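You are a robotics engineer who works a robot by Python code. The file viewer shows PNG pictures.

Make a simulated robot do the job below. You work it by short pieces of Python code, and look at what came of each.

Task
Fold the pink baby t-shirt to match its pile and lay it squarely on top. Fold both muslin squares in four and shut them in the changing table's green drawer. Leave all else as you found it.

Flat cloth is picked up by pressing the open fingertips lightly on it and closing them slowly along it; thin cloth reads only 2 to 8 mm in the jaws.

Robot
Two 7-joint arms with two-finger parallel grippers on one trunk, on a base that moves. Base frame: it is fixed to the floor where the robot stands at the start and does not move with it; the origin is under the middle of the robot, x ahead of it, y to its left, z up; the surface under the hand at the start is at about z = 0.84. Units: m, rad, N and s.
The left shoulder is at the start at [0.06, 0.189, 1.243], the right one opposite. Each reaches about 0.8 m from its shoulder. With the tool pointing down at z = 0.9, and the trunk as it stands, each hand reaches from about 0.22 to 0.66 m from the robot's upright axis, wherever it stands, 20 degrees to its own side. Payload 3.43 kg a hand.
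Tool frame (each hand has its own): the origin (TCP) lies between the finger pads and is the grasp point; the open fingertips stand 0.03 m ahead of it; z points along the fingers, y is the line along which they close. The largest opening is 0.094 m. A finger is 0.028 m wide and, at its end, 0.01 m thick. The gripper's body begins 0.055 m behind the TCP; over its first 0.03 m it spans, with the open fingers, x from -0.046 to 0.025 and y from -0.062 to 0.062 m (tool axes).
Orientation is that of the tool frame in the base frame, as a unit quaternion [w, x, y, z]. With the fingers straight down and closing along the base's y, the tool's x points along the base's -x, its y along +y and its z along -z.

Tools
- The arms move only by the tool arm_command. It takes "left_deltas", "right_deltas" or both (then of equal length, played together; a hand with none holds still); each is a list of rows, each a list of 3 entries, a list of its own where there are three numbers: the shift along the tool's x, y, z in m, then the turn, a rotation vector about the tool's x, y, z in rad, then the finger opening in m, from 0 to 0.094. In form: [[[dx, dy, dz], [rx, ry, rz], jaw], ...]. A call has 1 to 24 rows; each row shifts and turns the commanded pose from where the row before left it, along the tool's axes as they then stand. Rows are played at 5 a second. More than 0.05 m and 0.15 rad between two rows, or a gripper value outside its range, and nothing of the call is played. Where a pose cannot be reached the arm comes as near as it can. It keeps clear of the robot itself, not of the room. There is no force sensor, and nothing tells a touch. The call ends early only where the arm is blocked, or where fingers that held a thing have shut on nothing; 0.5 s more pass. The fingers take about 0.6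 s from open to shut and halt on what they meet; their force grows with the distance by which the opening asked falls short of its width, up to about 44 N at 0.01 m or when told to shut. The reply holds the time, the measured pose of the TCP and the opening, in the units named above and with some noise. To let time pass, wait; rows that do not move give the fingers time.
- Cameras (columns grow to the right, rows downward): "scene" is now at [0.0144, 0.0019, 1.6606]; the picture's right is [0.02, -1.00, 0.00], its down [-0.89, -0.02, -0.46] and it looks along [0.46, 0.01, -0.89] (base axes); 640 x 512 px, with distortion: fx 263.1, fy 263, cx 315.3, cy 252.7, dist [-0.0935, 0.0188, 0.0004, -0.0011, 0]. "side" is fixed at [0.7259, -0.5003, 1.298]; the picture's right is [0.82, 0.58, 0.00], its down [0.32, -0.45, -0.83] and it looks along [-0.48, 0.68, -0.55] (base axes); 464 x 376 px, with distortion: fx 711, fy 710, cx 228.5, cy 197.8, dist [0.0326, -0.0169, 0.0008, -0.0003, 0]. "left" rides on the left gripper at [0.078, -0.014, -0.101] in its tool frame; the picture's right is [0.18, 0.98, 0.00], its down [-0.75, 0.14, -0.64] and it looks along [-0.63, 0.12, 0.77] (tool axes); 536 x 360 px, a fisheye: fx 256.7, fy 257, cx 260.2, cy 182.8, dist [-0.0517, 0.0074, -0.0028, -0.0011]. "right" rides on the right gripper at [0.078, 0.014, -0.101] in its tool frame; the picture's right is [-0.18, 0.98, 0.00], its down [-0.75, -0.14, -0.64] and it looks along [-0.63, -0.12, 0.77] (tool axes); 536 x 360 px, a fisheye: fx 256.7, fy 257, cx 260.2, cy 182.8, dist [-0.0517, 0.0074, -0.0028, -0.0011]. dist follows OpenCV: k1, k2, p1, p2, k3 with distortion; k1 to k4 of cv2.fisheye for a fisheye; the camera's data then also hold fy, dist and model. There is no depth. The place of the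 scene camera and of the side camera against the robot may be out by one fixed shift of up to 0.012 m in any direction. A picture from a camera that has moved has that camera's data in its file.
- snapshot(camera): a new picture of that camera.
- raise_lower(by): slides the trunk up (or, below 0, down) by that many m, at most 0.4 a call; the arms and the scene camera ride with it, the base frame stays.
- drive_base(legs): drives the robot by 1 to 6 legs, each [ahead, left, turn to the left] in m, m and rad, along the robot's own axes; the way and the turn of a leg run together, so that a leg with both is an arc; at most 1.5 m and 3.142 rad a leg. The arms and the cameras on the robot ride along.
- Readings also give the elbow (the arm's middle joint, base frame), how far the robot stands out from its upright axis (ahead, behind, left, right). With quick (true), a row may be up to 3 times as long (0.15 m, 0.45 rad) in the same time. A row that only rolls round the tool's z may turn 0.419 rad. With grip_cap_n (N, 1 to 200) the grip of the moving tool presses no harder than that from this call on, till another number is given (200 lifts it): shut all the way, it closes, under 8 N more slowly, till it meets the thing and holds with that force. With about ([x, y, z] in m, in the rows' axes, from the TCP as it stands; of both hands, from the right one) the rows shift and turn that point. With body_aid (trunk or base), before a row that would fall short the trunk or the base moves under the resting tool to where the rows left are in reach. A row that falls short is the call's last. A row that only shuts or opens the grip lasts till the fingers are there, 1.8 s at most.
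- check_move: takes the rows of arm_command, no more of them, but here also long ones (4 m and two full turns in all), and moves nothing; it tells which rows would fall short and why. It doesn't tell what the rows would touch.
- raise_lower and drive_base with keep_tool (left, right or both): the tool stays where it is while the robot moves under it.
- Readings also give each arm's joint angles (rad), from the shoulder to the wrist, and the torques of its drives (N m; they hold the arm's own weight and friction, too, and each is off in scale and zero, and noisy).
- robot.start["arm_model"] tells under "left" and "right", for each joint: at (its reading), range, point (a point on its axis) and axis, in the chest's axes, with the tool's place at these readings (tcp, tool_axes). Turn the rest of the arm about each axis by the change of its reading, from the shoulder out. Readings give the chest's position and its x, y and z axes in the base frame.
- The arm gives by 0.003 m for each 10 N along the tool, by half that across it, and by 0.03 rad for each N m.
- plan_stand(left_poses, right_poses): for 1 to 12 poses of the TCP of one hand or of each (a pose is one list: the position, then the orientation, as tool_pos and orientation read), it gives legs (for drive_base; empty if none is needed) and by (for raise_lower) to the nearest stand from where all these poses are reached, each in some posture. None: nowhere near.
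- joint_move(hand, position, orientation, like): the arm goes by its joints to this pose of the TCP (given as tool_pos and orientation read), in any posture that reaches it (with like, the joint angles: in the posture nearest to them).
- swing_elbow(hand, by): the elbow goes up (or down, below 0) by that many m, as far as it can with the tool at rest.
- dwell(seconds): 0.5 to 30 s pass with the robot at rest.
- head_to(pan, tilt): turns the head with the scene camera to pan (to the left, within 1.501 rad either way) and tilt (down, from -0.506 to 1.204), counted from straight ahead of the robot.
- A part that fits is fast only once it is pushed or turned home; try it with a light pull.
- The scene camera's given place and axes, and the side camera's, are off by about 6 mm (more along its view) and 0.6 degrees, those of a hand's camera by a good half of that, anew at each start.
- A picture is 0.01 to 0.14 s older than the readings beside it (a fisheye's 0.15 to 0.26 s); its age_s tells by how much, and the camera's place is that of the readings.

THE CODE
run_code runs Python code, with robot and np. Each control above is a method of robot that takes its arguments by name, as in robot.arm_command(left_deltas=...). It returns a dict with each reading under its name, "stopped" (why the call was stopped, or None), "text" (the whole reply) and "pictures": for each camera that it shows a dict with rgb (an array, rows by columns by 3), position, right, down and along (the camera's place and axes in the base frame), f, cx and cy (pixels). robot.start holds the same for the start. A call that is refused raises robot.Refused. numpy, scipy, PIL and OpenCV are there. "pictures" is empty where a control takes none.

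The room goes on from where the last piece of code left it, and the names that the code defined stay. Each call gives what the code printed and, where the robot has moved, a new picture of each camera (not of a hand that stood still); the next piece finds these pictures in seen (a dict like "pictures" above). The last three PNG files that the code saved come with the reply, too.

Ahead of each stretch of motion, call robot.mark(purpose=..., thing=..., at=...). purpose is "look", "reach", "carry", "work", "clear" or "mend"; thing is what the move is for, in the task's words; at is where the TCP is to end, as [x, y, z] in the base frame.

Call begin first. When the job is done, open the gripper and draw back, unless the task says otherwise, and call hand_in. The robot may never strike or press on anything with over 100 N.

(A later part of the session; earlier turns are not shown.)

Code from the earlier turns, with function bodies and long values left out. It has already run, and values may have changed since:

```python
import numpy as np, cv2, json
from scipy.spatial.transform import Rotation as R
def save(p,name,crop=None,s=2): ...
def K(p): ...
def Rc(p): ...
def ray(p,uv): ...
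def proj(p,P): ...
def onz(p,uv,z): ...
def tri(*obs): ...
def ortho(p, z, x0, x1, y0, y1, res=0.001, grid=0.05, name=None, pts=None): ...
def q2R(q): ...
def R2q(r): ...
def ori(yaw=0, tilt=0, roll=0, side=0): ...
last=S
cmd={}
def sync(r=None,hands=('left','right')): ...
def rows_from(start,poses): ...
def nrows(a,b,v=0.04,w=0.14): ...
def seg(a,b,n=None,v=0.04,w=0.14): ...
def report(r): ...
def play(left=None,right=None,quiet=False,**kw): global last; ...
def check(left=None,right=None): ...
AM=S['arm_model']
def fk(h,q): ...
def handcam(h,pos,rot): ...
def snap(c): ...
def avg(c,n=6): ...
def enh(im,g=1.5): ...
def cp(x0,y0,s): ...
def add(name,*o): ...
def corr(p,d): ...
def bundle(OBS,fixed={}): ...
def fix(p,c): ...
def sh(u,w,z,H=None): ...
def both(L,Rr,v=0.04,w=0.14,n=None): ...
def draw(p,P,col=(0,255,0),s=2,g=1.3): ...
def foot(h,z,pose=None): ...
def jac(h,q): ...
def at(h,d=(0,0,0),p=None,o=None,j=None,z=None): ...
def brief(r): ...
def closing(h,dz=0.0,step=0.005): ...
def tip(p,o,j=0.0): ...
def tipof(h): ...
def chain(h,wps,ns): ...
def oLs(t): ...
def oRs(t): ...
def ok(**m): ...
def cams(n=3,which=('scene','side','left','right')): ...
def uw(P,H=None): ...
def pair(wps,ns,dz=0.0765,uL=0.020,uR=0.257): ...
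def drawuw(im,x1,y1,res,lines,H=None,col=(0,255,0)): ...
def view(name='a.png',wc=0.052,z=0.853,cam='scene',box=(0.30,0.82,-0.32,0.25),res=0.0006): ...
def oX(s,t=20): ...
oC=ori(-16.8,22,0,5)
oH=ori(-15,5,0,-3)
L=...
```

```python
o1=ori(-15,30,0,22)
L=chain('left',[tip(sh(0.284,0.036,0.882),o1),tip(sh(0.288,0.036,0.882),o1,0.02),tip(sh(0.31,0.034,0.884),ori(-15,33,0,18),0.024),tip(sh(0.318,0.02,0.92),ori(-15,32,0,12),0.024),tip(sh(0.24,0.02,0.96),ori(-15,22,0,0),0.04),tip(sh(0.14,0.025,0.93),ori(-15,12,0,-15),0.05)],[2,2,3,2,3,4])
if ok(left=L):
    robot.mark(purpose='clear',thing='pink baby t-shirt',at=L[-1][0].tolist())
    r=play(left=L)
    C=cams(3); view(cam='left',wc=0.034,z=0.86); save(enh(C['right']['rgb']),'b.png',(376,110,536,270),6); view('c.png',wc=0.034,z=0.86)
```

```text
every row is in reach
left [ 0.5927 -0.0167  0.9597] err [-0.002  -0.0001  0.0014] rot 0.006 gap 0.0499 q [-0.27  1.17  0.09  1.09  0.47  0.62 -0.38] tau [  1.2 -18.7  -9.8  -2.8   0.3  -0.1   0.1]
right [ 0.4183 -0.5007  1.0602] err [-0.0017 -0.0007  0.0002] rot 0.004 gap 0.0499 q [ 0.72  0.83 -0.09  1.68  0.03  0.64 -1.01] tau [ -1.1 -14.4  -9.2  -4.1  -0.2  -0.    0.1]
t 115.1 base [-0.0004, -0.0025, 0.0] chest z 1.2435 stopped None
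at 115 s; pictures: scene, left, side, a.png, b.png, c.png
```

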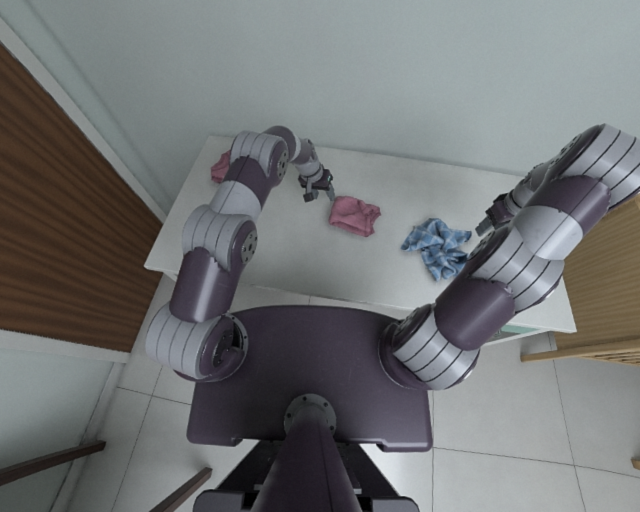

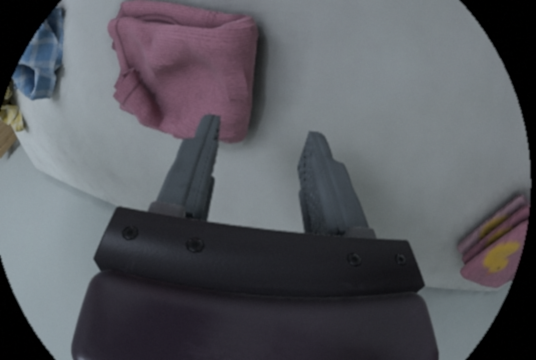

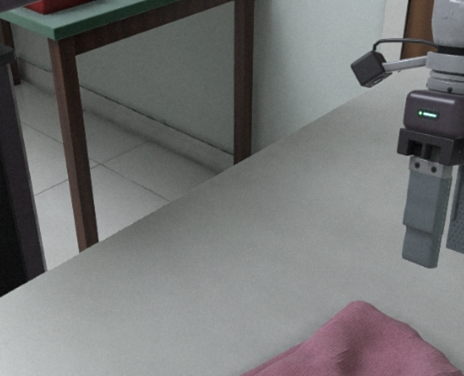

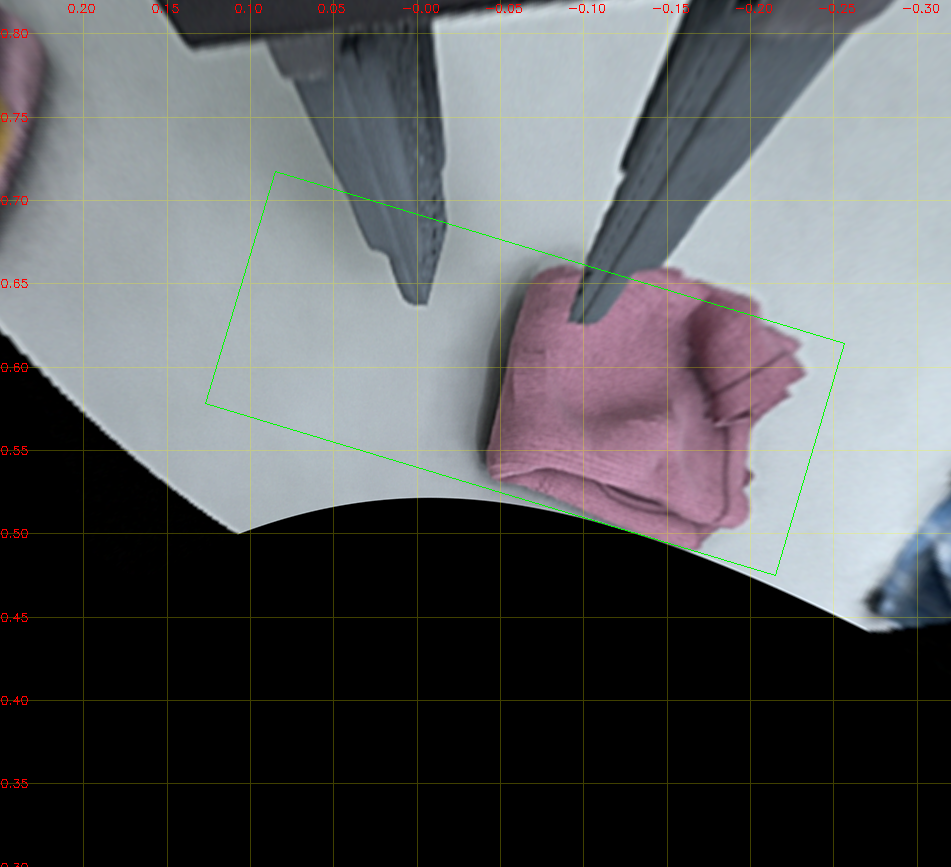

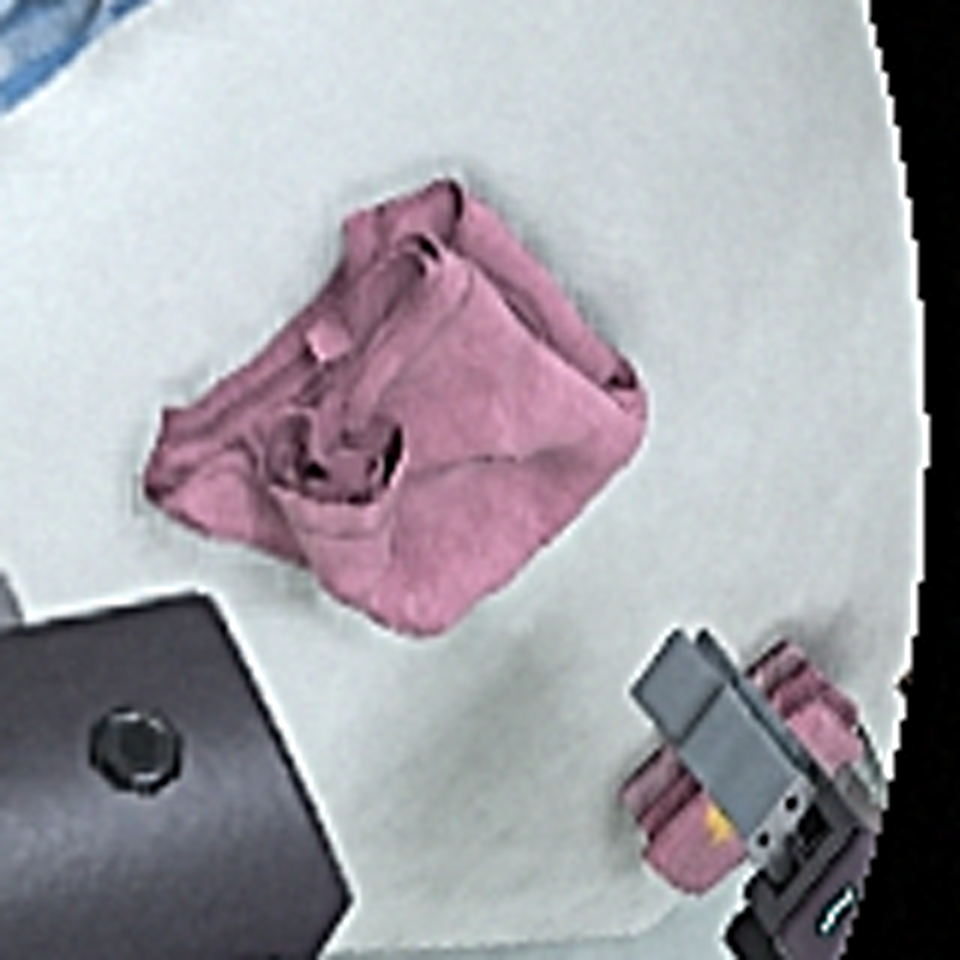

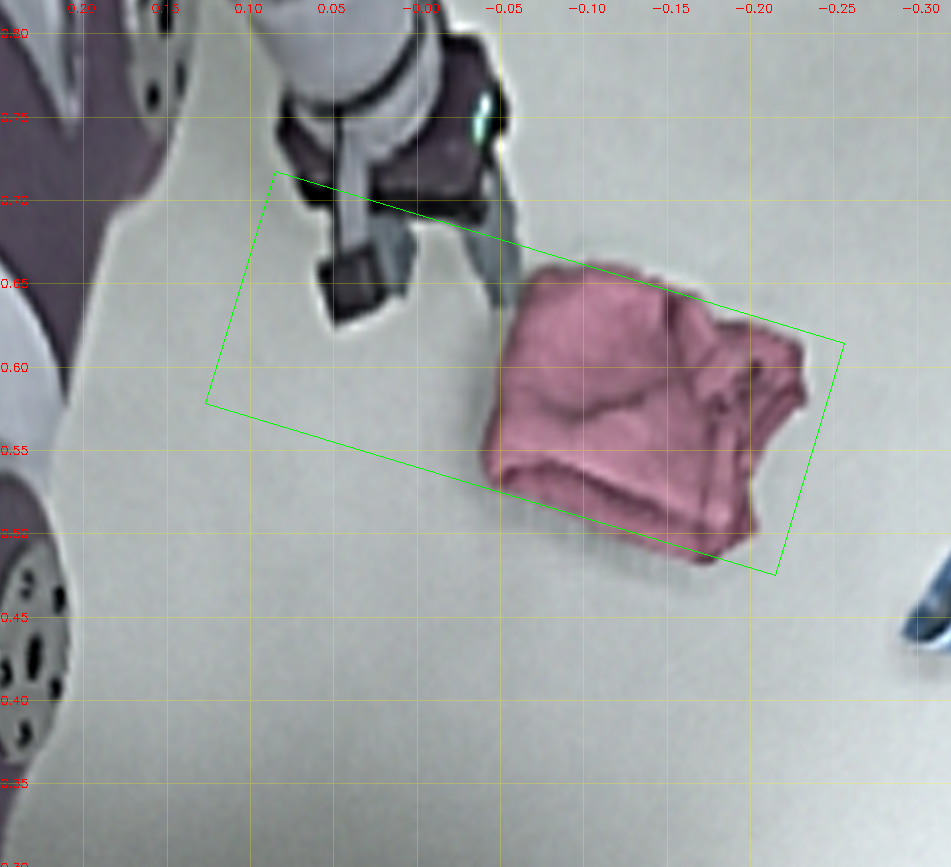

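```python
save(enh(C['scene']['rgb'],1.3),'a.png',(130,240,600,380),2.8)
PA=np.array([0.30,0.954]); PA/=np.linalg.norm(PA); PW=np.array([PA[1],-PA[0]]); PF=np.array([0.748,0.2605])
def pl(a,w,z): return np.r_[PF+a*PA+w*PW,z]
def pose7(t): return list(map(float,t[0]))+R2q(t[1])
ps=[tip(sh(0.1875,0.031,0.845),ori(-13,0,0,-4)),tip(pl(0.18,0,1.08),ori(-17.5,0,0,30)),tip(pl(0.1,0,0.99),ori(-17.5,0,0,45)),tip(pl(0.02,0,0.92),ori(-17.5,0,0,55))]
print(robot.plan_stand(left_poses=[pose7(t) for t in ps])['text'])
for t in ps:
    w_=t[0]-t[1].apply([0,0,0.205]); print(w_,[round(float(np.linalg.norm(w_-np.array([0.06+a,0.189+b,1.243]))),3) for a,b in((0.13,0.08),(0.15,0.08),(0.17,0.1))])
```

```text
legs: [[0.3, 0.0, 0.0]]
by: 0.0
[ 0.5942 -0.0569  1.0794] [0.544, 0.53, 0.528]
[0.7667 0.3201 1.2835] [0.58, 0.56, 0.539]
[0.728  0.1974 1.1562] [0.55, 0.53, 0.514]
[0.6961 0.096  1.0548] [0.567, 0.549, 0.538]
at 115 s; pictures: scene, side, a.png
```

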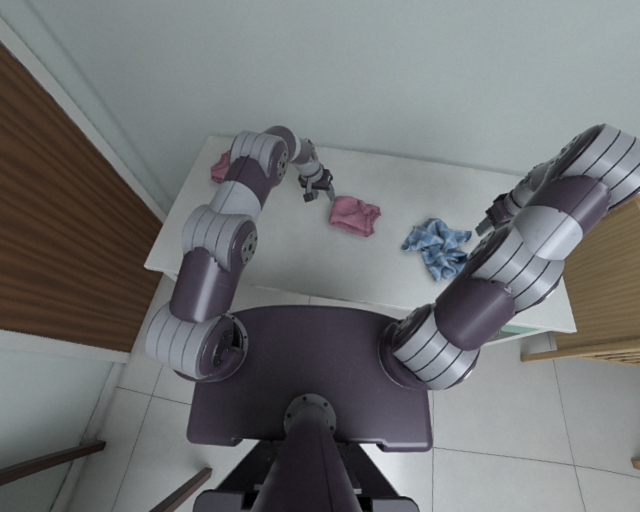

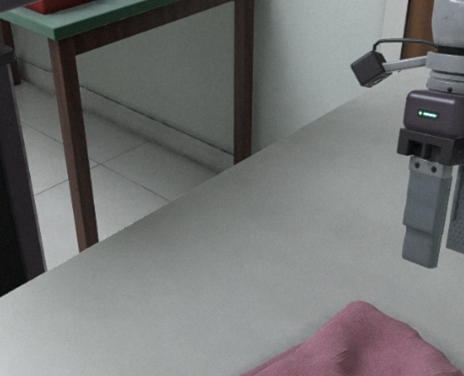

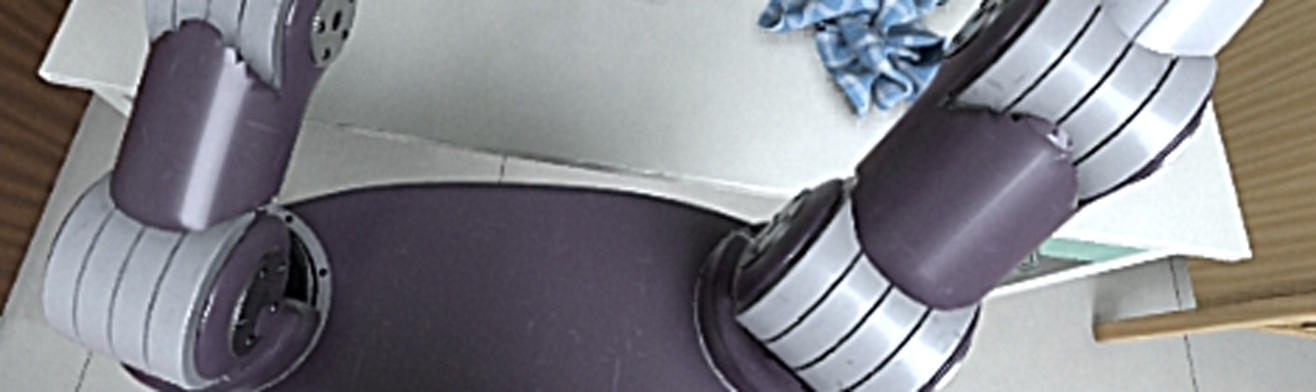

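```python
def rotm(a,t):
    Kx=np.array([[0,-a[2],a[1]],[a[2],0,-a[0]],[-a[1],a[0],0]]); return np.eye(3)+np.sin(t)*Kx+(1-np.cos(t))*Kx@Kx
AX={h:np.array([np.array(a)/np.linalg.norm(a) for a in AM[h]['axis']]) for h in AM}; PT={h:np.array(AM[h]['point']) for h in AM}
def fkj(h,q):
    m=AM[h]; Rm=np.eye(3); t=np.zeros(3); P=[];A=[]
    for i in range(7):
        a=AX[h][i]; c=PT[h][i]; P.append(Rm@c+t); A.append(Rm@a)
        Ri=rotm(a,q[i]-m['at'][i]); t=Rm@(c-Ri@c)+t; Rm=Rm@Ri
    p=Rm@np.array(m['tcp'])+t; P=np.array(P);A=np.array(A)
    return p,Rm@np.array(m['tool_axes']).T,np.r_[np.cross(A,p-P).T,A.T],P
def ik(h,pose,base,cz,q0,it=80,margin=0.03):
    Rb=R.from_euler('z',base[2]); p=Rb.inv().apply(np.array(pose[0])-[base[0]+0.002,base[1]+0.0025,cz]); Rt=(Rb.inv()*pose[1]).as_matrix()
    lo,hi=np.array(AM[h]['range']).T; lo=lo+margin;hi=hi-margin; q=np.clip(np.array(q0,float),lo,hi)
    for _ in range(it):
        f,Rm,J,P=fkj(h,q); e=np.r_[p-f,0.2*R.from_matrix(Rt@Rm.T).as_rotvec()]; J=J*np.r_[1,1,1,.2,.2,.2][:,None]
        if np.linalg.norm(e)<2e-4: break
        act=np.ones(7)
        for k in range(3):
            Ja=J*act; dq=Ja.T@np.linalg.solve(Ja@Ja.T+1e-4*np.eye(6),e)
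            bad=((q<=lo+1e-9)&(dq<0))|((q>=hi-1e-9)&(dq>0))
            if not bad.any(): break
            act[bad]=0
        q=np.clip(q+dq*min(1,0.3/max(abs(dq).max(),1e-9)),lo,hi)
    return q,float(np.linalg.norm(e))
def track(h,poses,base,cz,q0):
    out=[];q=q0
    for t in poses:
        q,e=ik(h,t,base,cz,q); out.append((q,e))
    return out
q0=last['left_joint angles']
for base in [(0.13,0.08,0),(0.17,0.08,0),(0.17,0.0,0),(0.2,0.0,0)]:
  for cz in (1.243,1.34,1.41):
    for f in (0,10,20):
        ps=[tip(sh(0.1875,0.031,0.845),ori(-13,min(f,5),0,-4)),tip(pl(0.18,0,1.08),ori(-17.5,f+10,0,20)),tip(pl(0.1,0,0.99),ori(-17.5,f+5,0,35)),tip(pl(0.02,0,0.92),ori(-17.5,f,0,45))]
        print(base,cz,f,[round(e,3) for q,e in track('left',ps,base,cz,q0)])
```

```text
(0.13, 0.08, 0) 1.243 0 [0.0, 0.0, 0.0, 0.012]
(0.13, 0.08, 0) 1.243 10 [0.0, 0.0, 0.0, 0.0]
(0.13, 0.08, 0) 1.243 20 [0.0, 0.0, 0.0, 0.0]
(0.13, 0.08, 0) 1.34 0 [0.0, 0.0, 0.0, 0.015]
(0.13, 0.08, 0) 1.34 10 [0.0, 0.0, 0.0, 0.0]
(0.13, 0.08, 0) 1.34 20 [0.0, 0.0, 0.0, 0.0]
(0.13, 0.08, 0) 1.41 0 [0.026, 0.0, 0.0, 0.027]
(0.13, 0.08, 0) 1.41 10 [0.008, 0.0, 0.0, 0.008]
(0.13, 0.08, 0) 1.41 20 [0.008, 0.0, 0.0, 0.0]
(0.17, 0.08, 0) 1.243 0 [0.0, 0.0, 0.0, 0.002]
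(0.17, 0.08, 0) 1.243 10 [0.0, 0.0, 0.0, 0.0]
(0.17, 0.08, 0) 1.243 20 [0.0, 0.0, 0.0, 0.0]
(0.17, 0.08, 0) 1.34 0 [0.0, 0.0, 0.0, 0.002]
(0.17, 0.08, 0) 1.34 10 [0.0, 0.0, 0.0, 0.0]
(0.17, 0.08, 0) 1.34 20 [0.0, 0.0, 0.0, 0.0]
(0.17, 0.08, 0) 1.41 0 [0.0, 0.0, 0.0, 0.009]
(0.17, 0.08, 0) 1.41 10 [0.0, 0.0, 0.0, 0.0]
(0.17, 0.08, 0) 1.41 20 [0.0, 0.0, 0.0, 0.0]
(0.17, 0.0, 0) 1.243 0 [0.0, 0.0, 0.0, 0.0]
(0.17, 0.0, 0) 1.243 10 [0.0, 0.0, 0.0, 0.0]
(0.17, 0.0, 0) 1.243 20 [0.0, 0.0, 0.0, 0.0]
(0.17, 0.0, 0) 1.34 0 [0.0, 0.0, 0.0, 0.0]
(0.17, 0.0, 0) 1.34 10 [0.0, 0.0, 0.0, 0.0]
(0.17, 0.0, 0) 1.34 20 [0.0, 0.0, 0.0, 0.0]
(0.17, 0.0, 0) 1.41 0 [0.0, 0.0, 0.0, 0.0]
(0.17, 0.0, 0) 1.41 10 [0.0, 0.0, 0.0, 0.0]
(0.17, 0.0, 0) 1.41 20 [0.0, 0.0, 0.0, 0.0]
(0.2, 0.0, 0) 1.243 0 [0.0, 0.0, 0.0, 0.0]
(0.2, 0.0, 0) 1.243 10 [0.0, 0.0, 0.0, 0.0]
(0.2, 0.0, 0) 1.243 20 [0.0, 0.0, 0.0, 0.0]
(0.2, 0.0, 0) 1.34 0 [0.0, 0.0, 0.0, 0.0]
(0.2, 0.0, 0) 1.34 10 [0.0, 0.011, 0.0, 0.0]
(0.2, 0.0, 0) 1.34 20 [0.0, 0.0, 0.0, 0.0]
(0.2, 0.0, 0) 1.41 0 [0.0, 0.0, 0.0, 0.0]
(0.2, 0.0, 0) 1.41 10 [0.0, 0.003, 0.0, 0.0]
(0.2, 0.0, 0) 1.41 20 [0.0, 0.0, 0.0, 0.0]
at 115 s; pictures: none, as the robot has not moved
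```

```python
robot.mark(purpose='reach',thing='pink baby t-shirt',at=cmd['left'][0].tolist())
r=robot.drive_base(legs=[[0.15,0.03,0.0]],keep_tool='left'); last=r; report(r); sync(r)
C=cams(3); view(cam='left',wc=0.034,z=0.86); view('b.png',wc=0.034,z=0.86)
```

```text
left [ 0.5917 -0.0173  0.9587] err [-0.003  -0.0007  0.0004] rot 0.005 gap 0.0499 q [-0.45  0.67  0.55  1.54  1.04  0.26 -0.84] tau [  1.4 -13.8  -8.8  -1.7   0.2   0.2   0.1]
right [ 0.5678 -0.4708  1.0602] err [0.1478 0.0292 0.0002] rot 0.004 gap 0.0499 q [ 0.72  0.83 -0.09  1.68  0.03  0.64 -1.01] tau [ -1.  -14.3  -9.2  -4.2  -0.2  -0.    0.1]
t 118.7 base [0.1507, 0.0319, 0.0] chest z 1.2433 stopped None
at 119 s; pictures: scene, right, side, a.png, b.png
```

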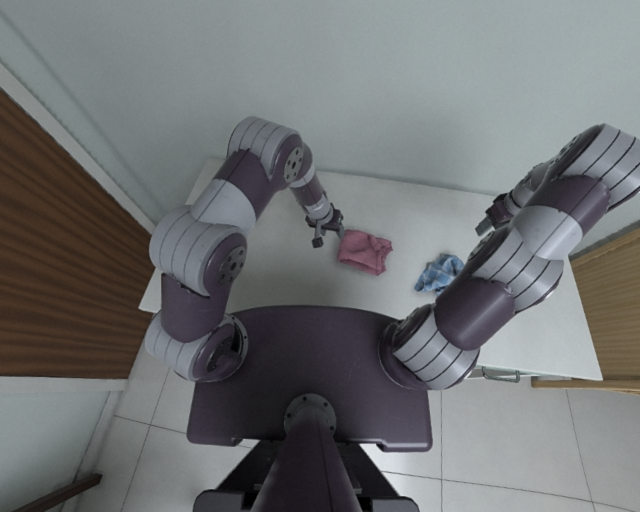

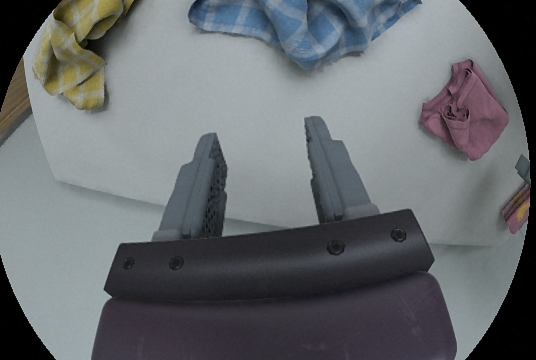

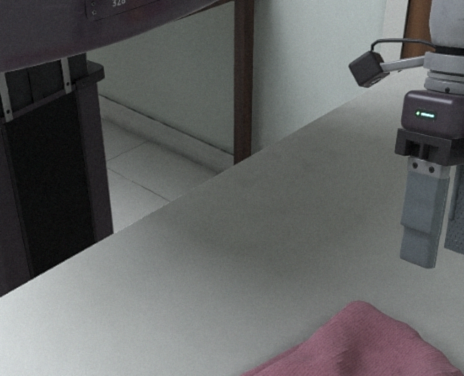

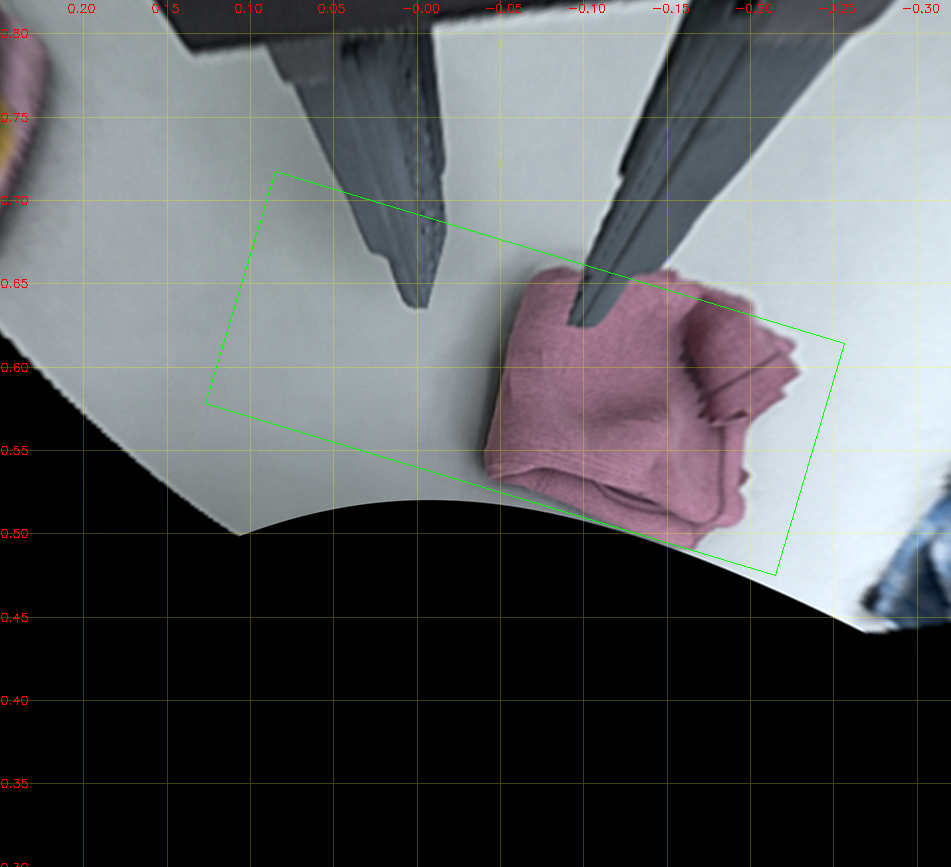

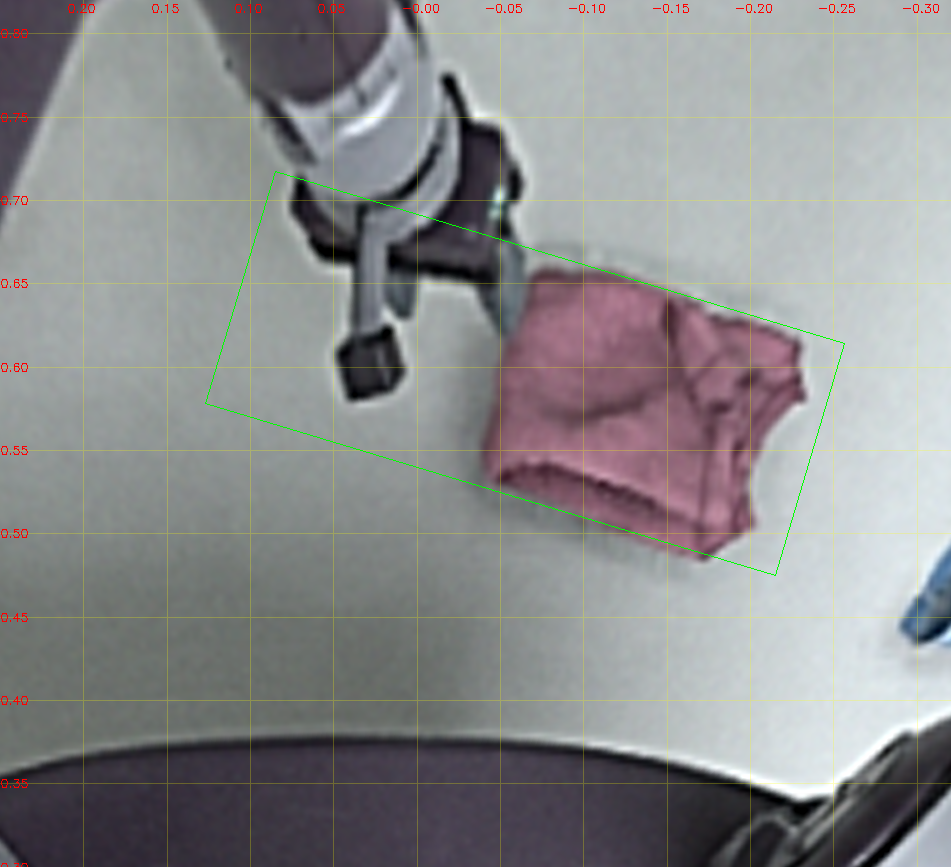

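```python
oP=ori(-13,4,0,-3)
L=chain('left',[tip(sh(0.183,0.031,0.89),oP,0.046),tip(sh(0.184,0.031,0.86),oP,0.046),tip(sh(0.184,0.031,0.844),oP,0.046)],[3,2,2])
if ok(left=L):
    robot.mark(purpose='reach',thing='pink baby t-shirt',at=L[-1][0].tolist())
    r=play(left=L,quiet=True); brief(r)
    save(enh(avg('left',2)['rgb']),'a.png',(100,0,400,240),4)
```

```text
every row is in reach
l z 0.8780 dz +0.0041 tau [-12.2  -6.1  -1.2] | r z 1.0608 dz +0.0006 tau [-13.9  -9.2  -4.3]
at 121 s; pictures: scene, left, side, a.png
```

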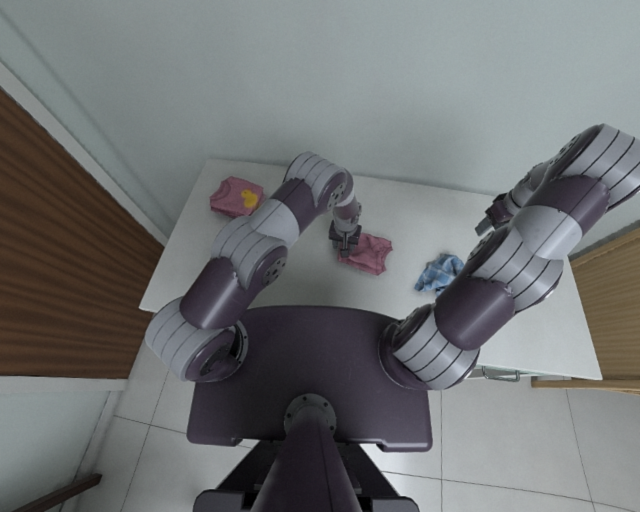

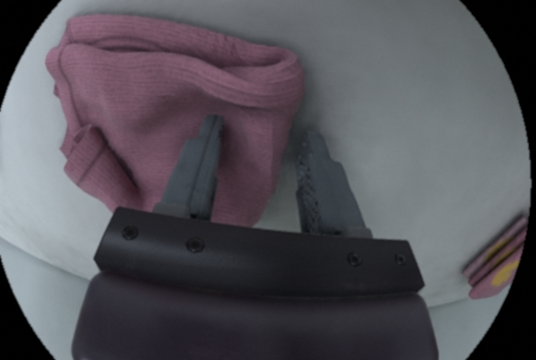

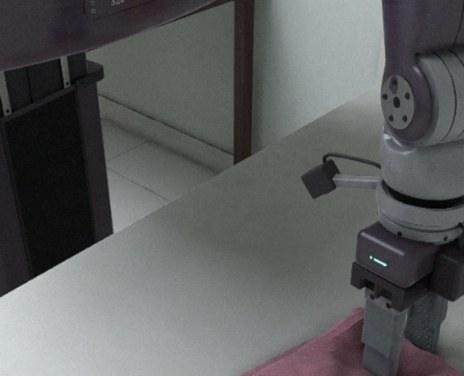

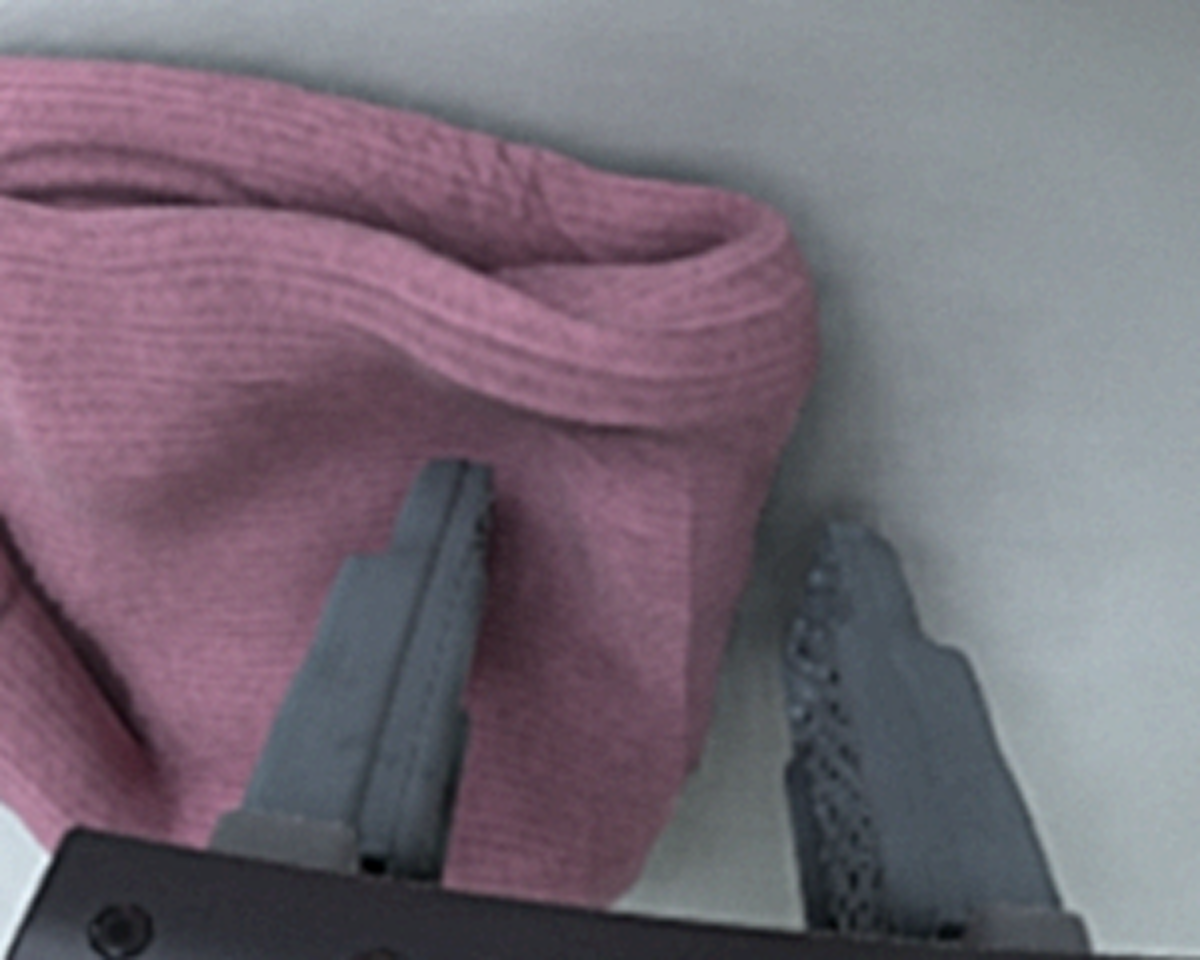

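```python
js=[0.041,0.036,0.031,0.026,0.021,0.016,0.012,0.006,0,0,0]
ss=[-3.5,-4,-4.5,-5,-6,-7,-8,-8,-8,-8,-8]
L=[tip(sh(0.184,0.031,0.8455),ori(-13,4,0,s),j) for j,s in zip(js,ss)]
robot.mark(purpose='reach',thing='pink baby t-shirt',at=L[-1][0].tolist())
r=play(left=L)
L=chain('left',[tip(sh(0.195,0.033,0.90),ori(-13,4,0,-6)),tip(sh(0.215,0.036,0.97),ori(-14,4,0,-2)),tip(sh(0.20,0.036,1.04),ori(-15,4,0,0))],[3,3,3])
if ok(left=L):
    robot.mark(purpose='carry',thing='pink baby t-shirt',at=L[-1][0].tolist())
    r=play(left=L)
    C=cams(3); save(enh(C['left']['rgb']),'a.png',(130,0,430,240),3);save(enh(C['right']['rgb']),'b.png',(376,30,536,230),5); save(enh(C['scene']['rgb'],1.3),'c.png',(310,180,420,290),8)
```

```text
left [ 0.591  -0.0653  0.878 ] err [ 0.0006 -0.0003  0.0029] rot 0.009 gap 0.0075 q [-0.59  1.19  0.09  1.45  0.38  0.31  0.  ] tau [  1.4 -13.   -6.2  -0.2   0.    0.1   0. ]
right [ 0.5672 -0.4704  1.0604] err [-0.0006  0.0004  0.0002] rot 0.000 gap 0.0499 q [ 0.72  0.83 -0.09  1.68  0.03  0.64 -1.01] tau [ -0.6 -14.4  -9.2  -4.1  -0.1  -0.    0. ]
t 128.1 base [0.1506, 0.032, 0.0] chest z 1.2434 stopped None
every row is in reach
left [ 0.5887 -0.0842  1.0696] err [-0.0009  0.0016 -0.0003] rot 0.006 gap 0.007 q [-0.68  0.82 -0.04  1.57 -0.04  0.72  0.45] tau [  0.6 -15.4  -9.8  -3.1   0.    0.    0.1]
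right [ 0.5675 -0.4703  1.0604] err [-0.0003  0.0005  0.0002] rot 0.000 gap 0.0499 q [ 0.72  0.83 -0.09  1.68  0.03  0.64 -1.01] tau [ -0.7 -14.   -9.2  -4.3  -0.1  -0.    0. ]
t 130.4 base [0.1506, 0.032, 0.0] chest z 1.2434 stopped None
at 131 s; pictures: scene, left, side, a.png, b.png, c.png
```

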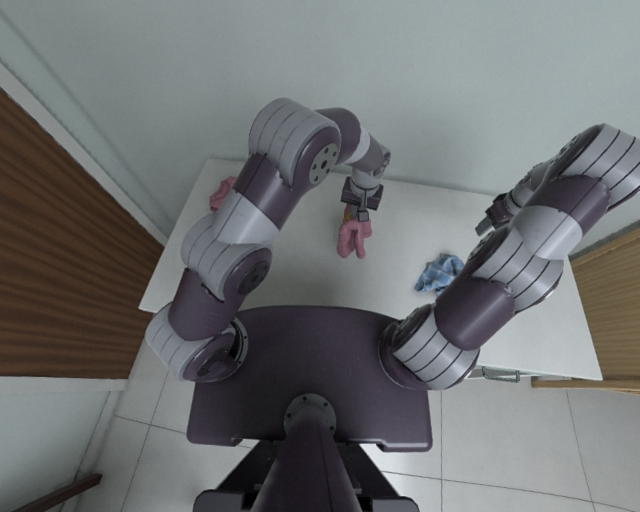

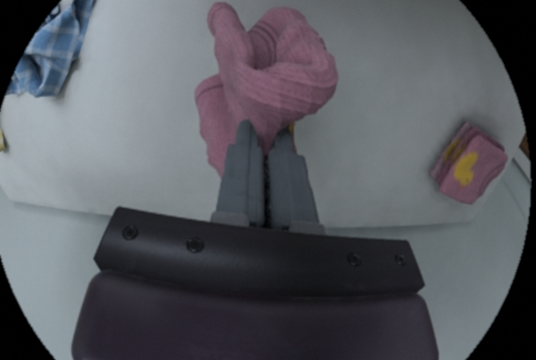

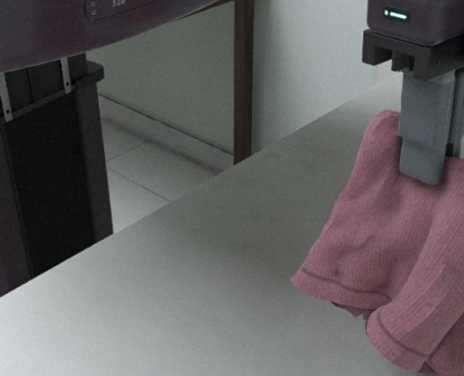

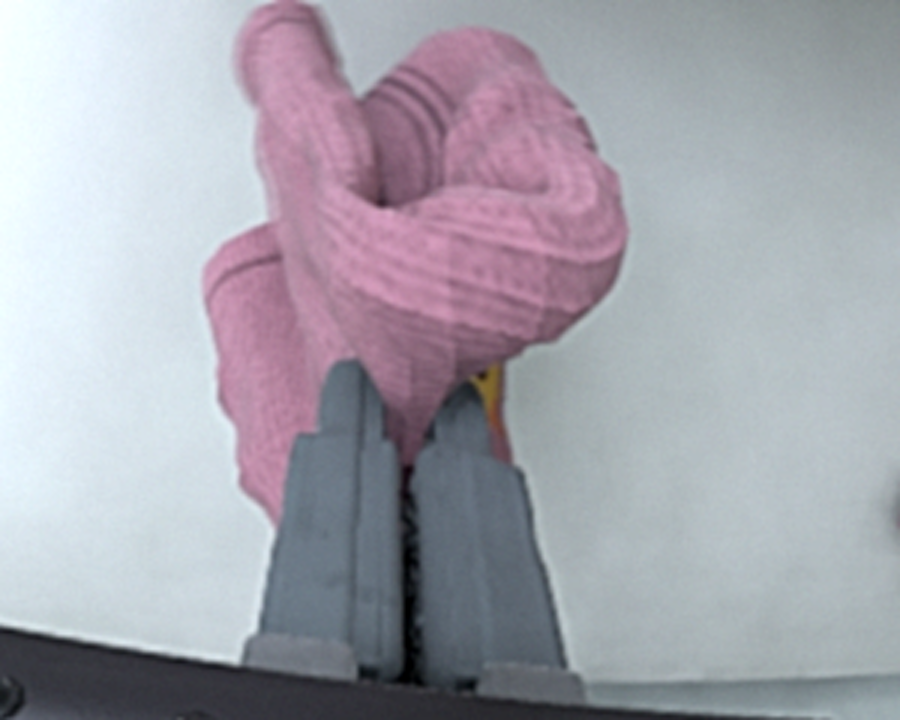

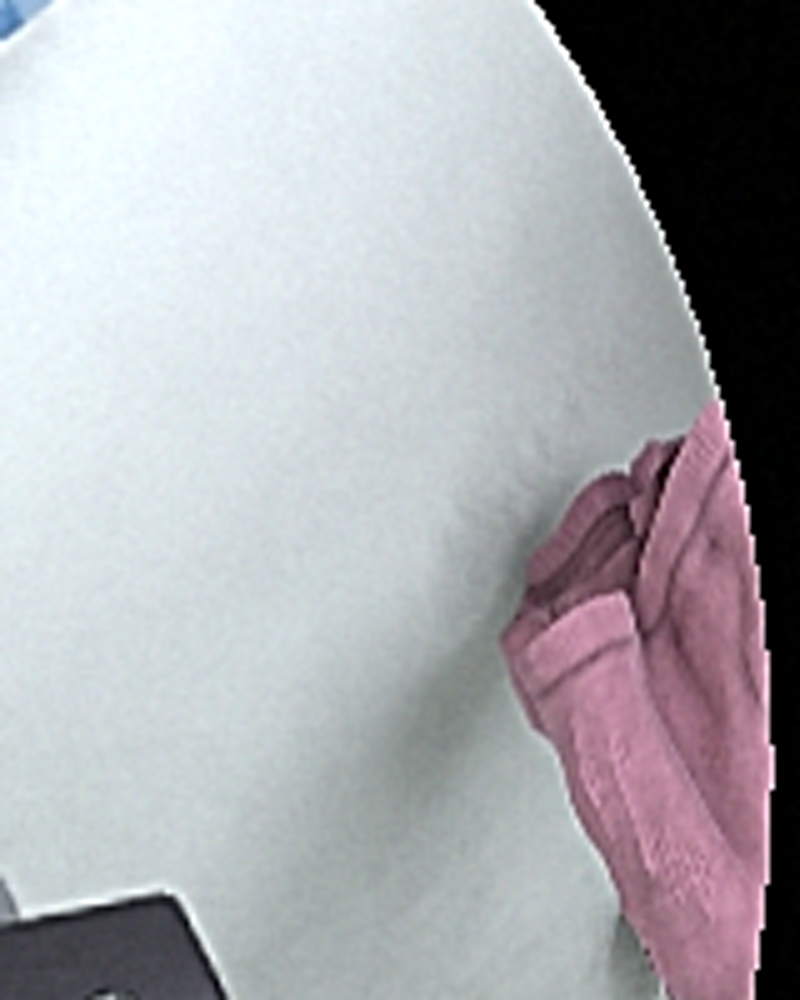

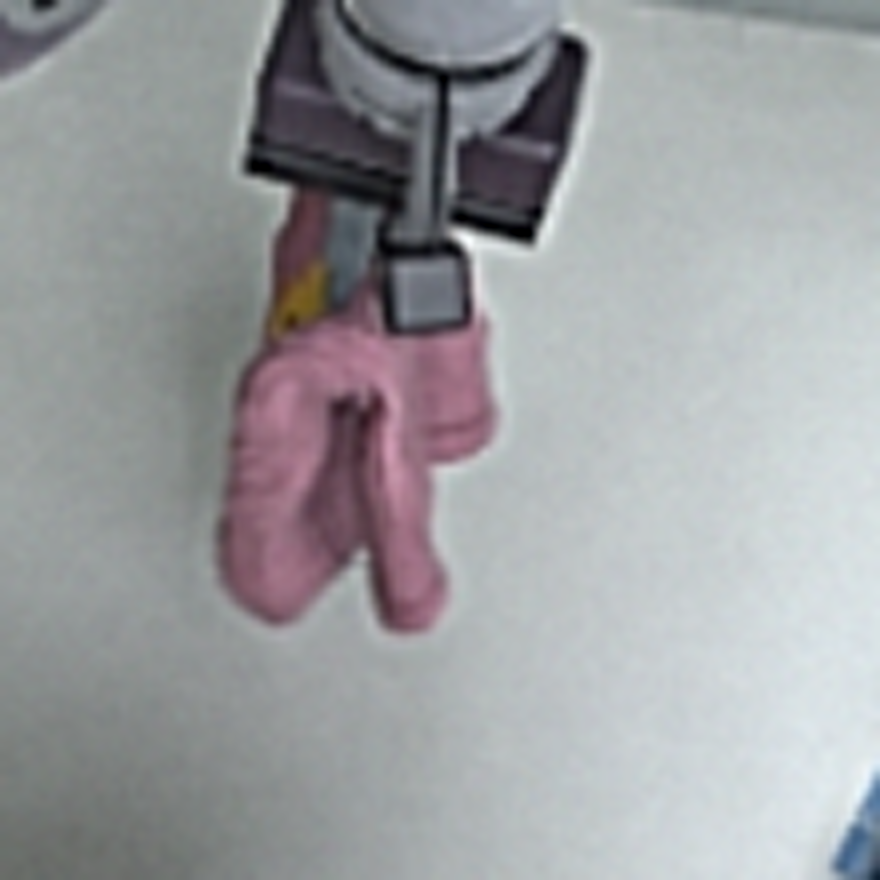

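```python
print('tip',tipof('left'))
print('hem near',tri((C['scene'],(361,258)),(C['side'],(292,280)),(C['left'],(224,3))))
print('hem far',tri((C['right'],(479,166)),(C['side'],(425,374))))
save(enh(C['left']['rgb']),'a.png',(416,100,536,220),8)
save(enh(C['side']['rgb'],1.2),'b.png',(270,90,464,376),4)
p=fix(avg('left',3),'left')
ortho(p,0.895,0.62,0.92,0.18,0.48,0.0004,0.05,'c.png',pts=[(0.680,0.281),(0.816,0.240),(0.866,0.373),(0.722,0.422),(0.781,0.3005)]);
```

```text
tip [ 0.5917 -0.0863  1.04  ]
hem near (array([ 0.5119, -0.1103,  0.9262]), [0.0015, 0.0013, 0.0002])
hem far (array([ 0.6335, -0.1368,  0.9238]), [0.0038, 0.0038])
at 133 s; pictures: a.png, b.png, c.png
```

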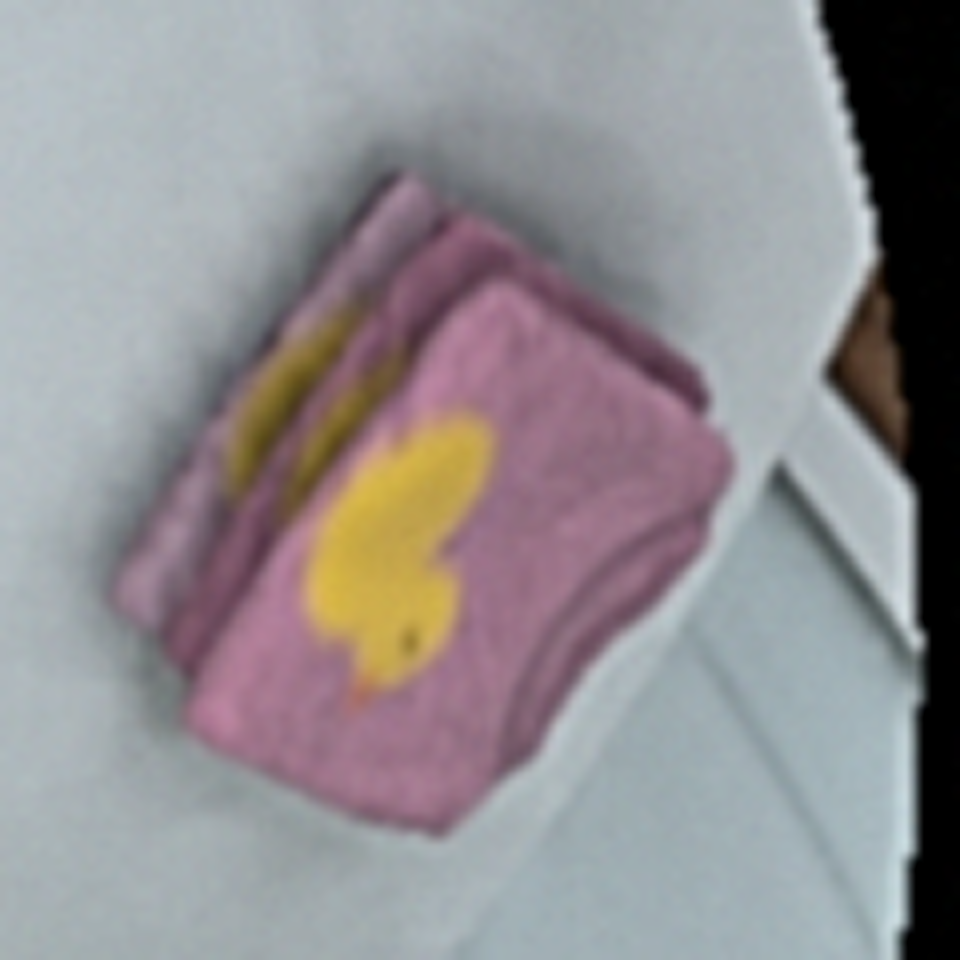

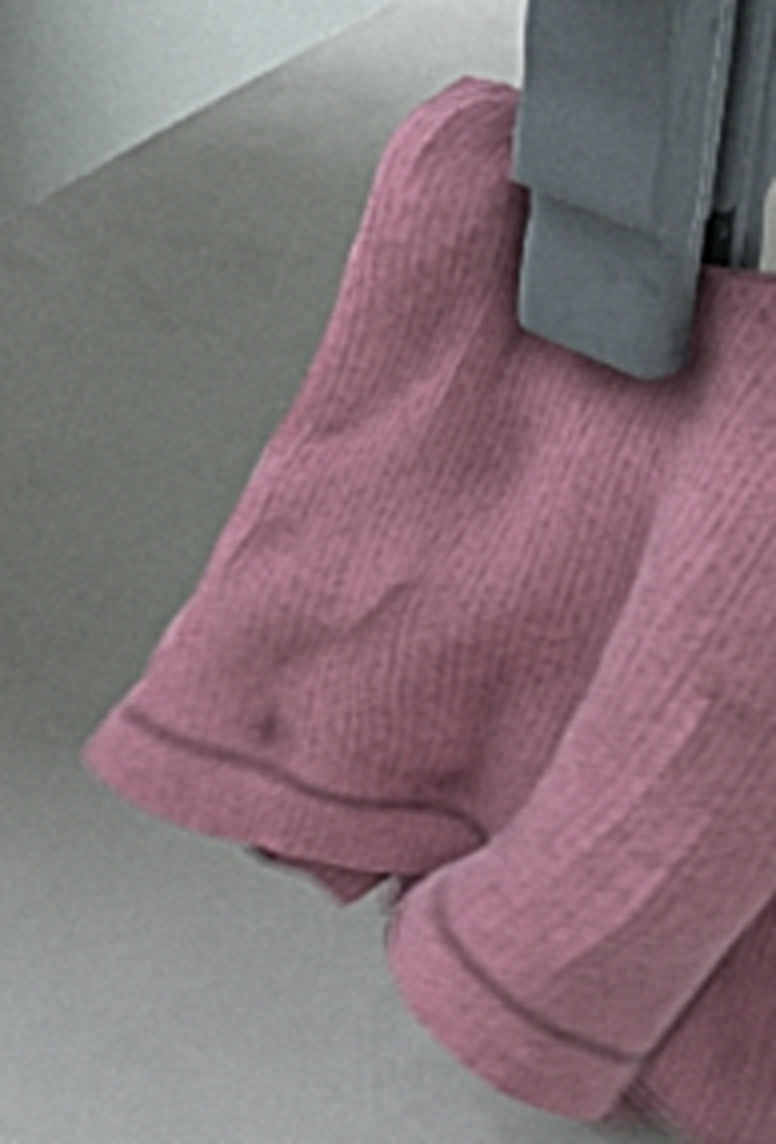

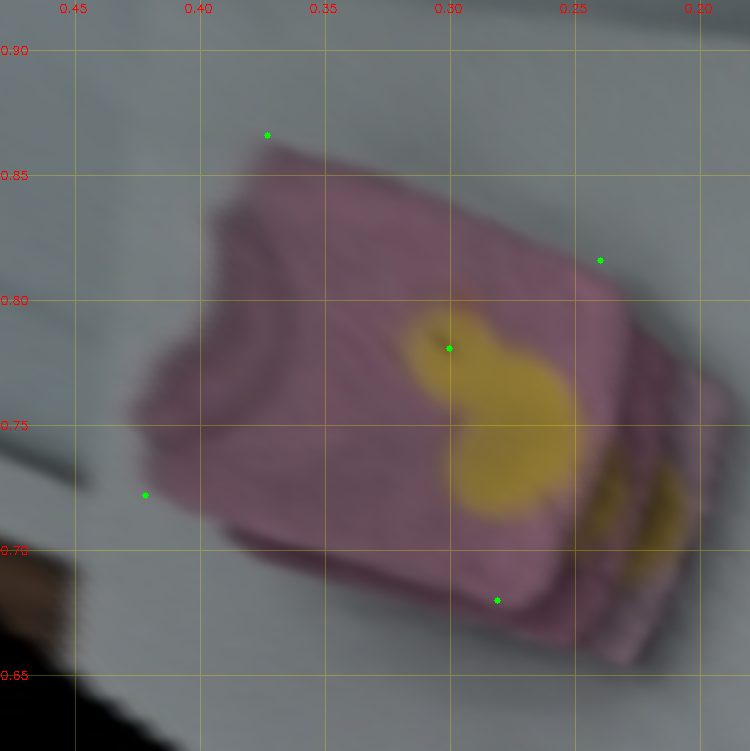

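```python
PF=np.array([0.746,0.256])
def op(f,s): return ori(-17.5,f,0,s)
L=chain('left',[tip(pl(-0.12,-0.02,1.085),op(6,5)),tip(pl(0.16,0.002,1.085),op(12,15)),tip(pl(0.205,0.003,1.05),op(12,18)),tip(pl(0.205,0.003,0.998),op(12,20))],[8,9,2,3])
L2=[];a=L[-1]
for b,n in [(tip(pl(0.13,0.003,0.975),op(10,30)),4),(tip(pl(0.075,0.003,0.948),op(8,38)),3),(tip(pl(0.035,0.003,0.93),op(7,45)),3)]:
    L2+=seg(a,b,n);a=b
if ok(left=L) and ok(left=L[3::4]+L[-1:]+L2):
    robot.mark(purpose='carry',thing='pink baby t-shirt',at=L2[-1][0].tolist())
    r=play(left=L+L2[:4])
    C=cams(3,('left','scene')); save(enh(C['left']['rgb']),'a.png',(130,0,480,240),3); save(enh(C['scene']['rgb'],1.3),'c.png',(180,130,300,240),8)
```

```text
every row is in reach
every row is in reach
left [0.778  0.3673 1.0007] err [-0.001   0.0011  0.0001] rot 0.004 gap 0.0067 q [ 0.12  1.05  0.14  1.19 -0.86  0.54  0.33] tau [  1.2 -17.2 -10.7  -3.3  -0.1   0.1   0. ]
right [ 0.5675 -0.47    1.0605] err [-0.0003  0.0008  0.0003] rot 0.000 gap 0.0499 q [ 0.72  0.83 -0.09  1.68  0.03  0.64 -1.01] tau [ -0.6 -14.1  -9.2  -4.2  -0.1  -0.    0. ]
t 139.0 base [0.1506, 0.032, 0.0] chest z 1.2433 stopped None
at 139 s; pictures: scene, left, side, a.png, c.png
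```

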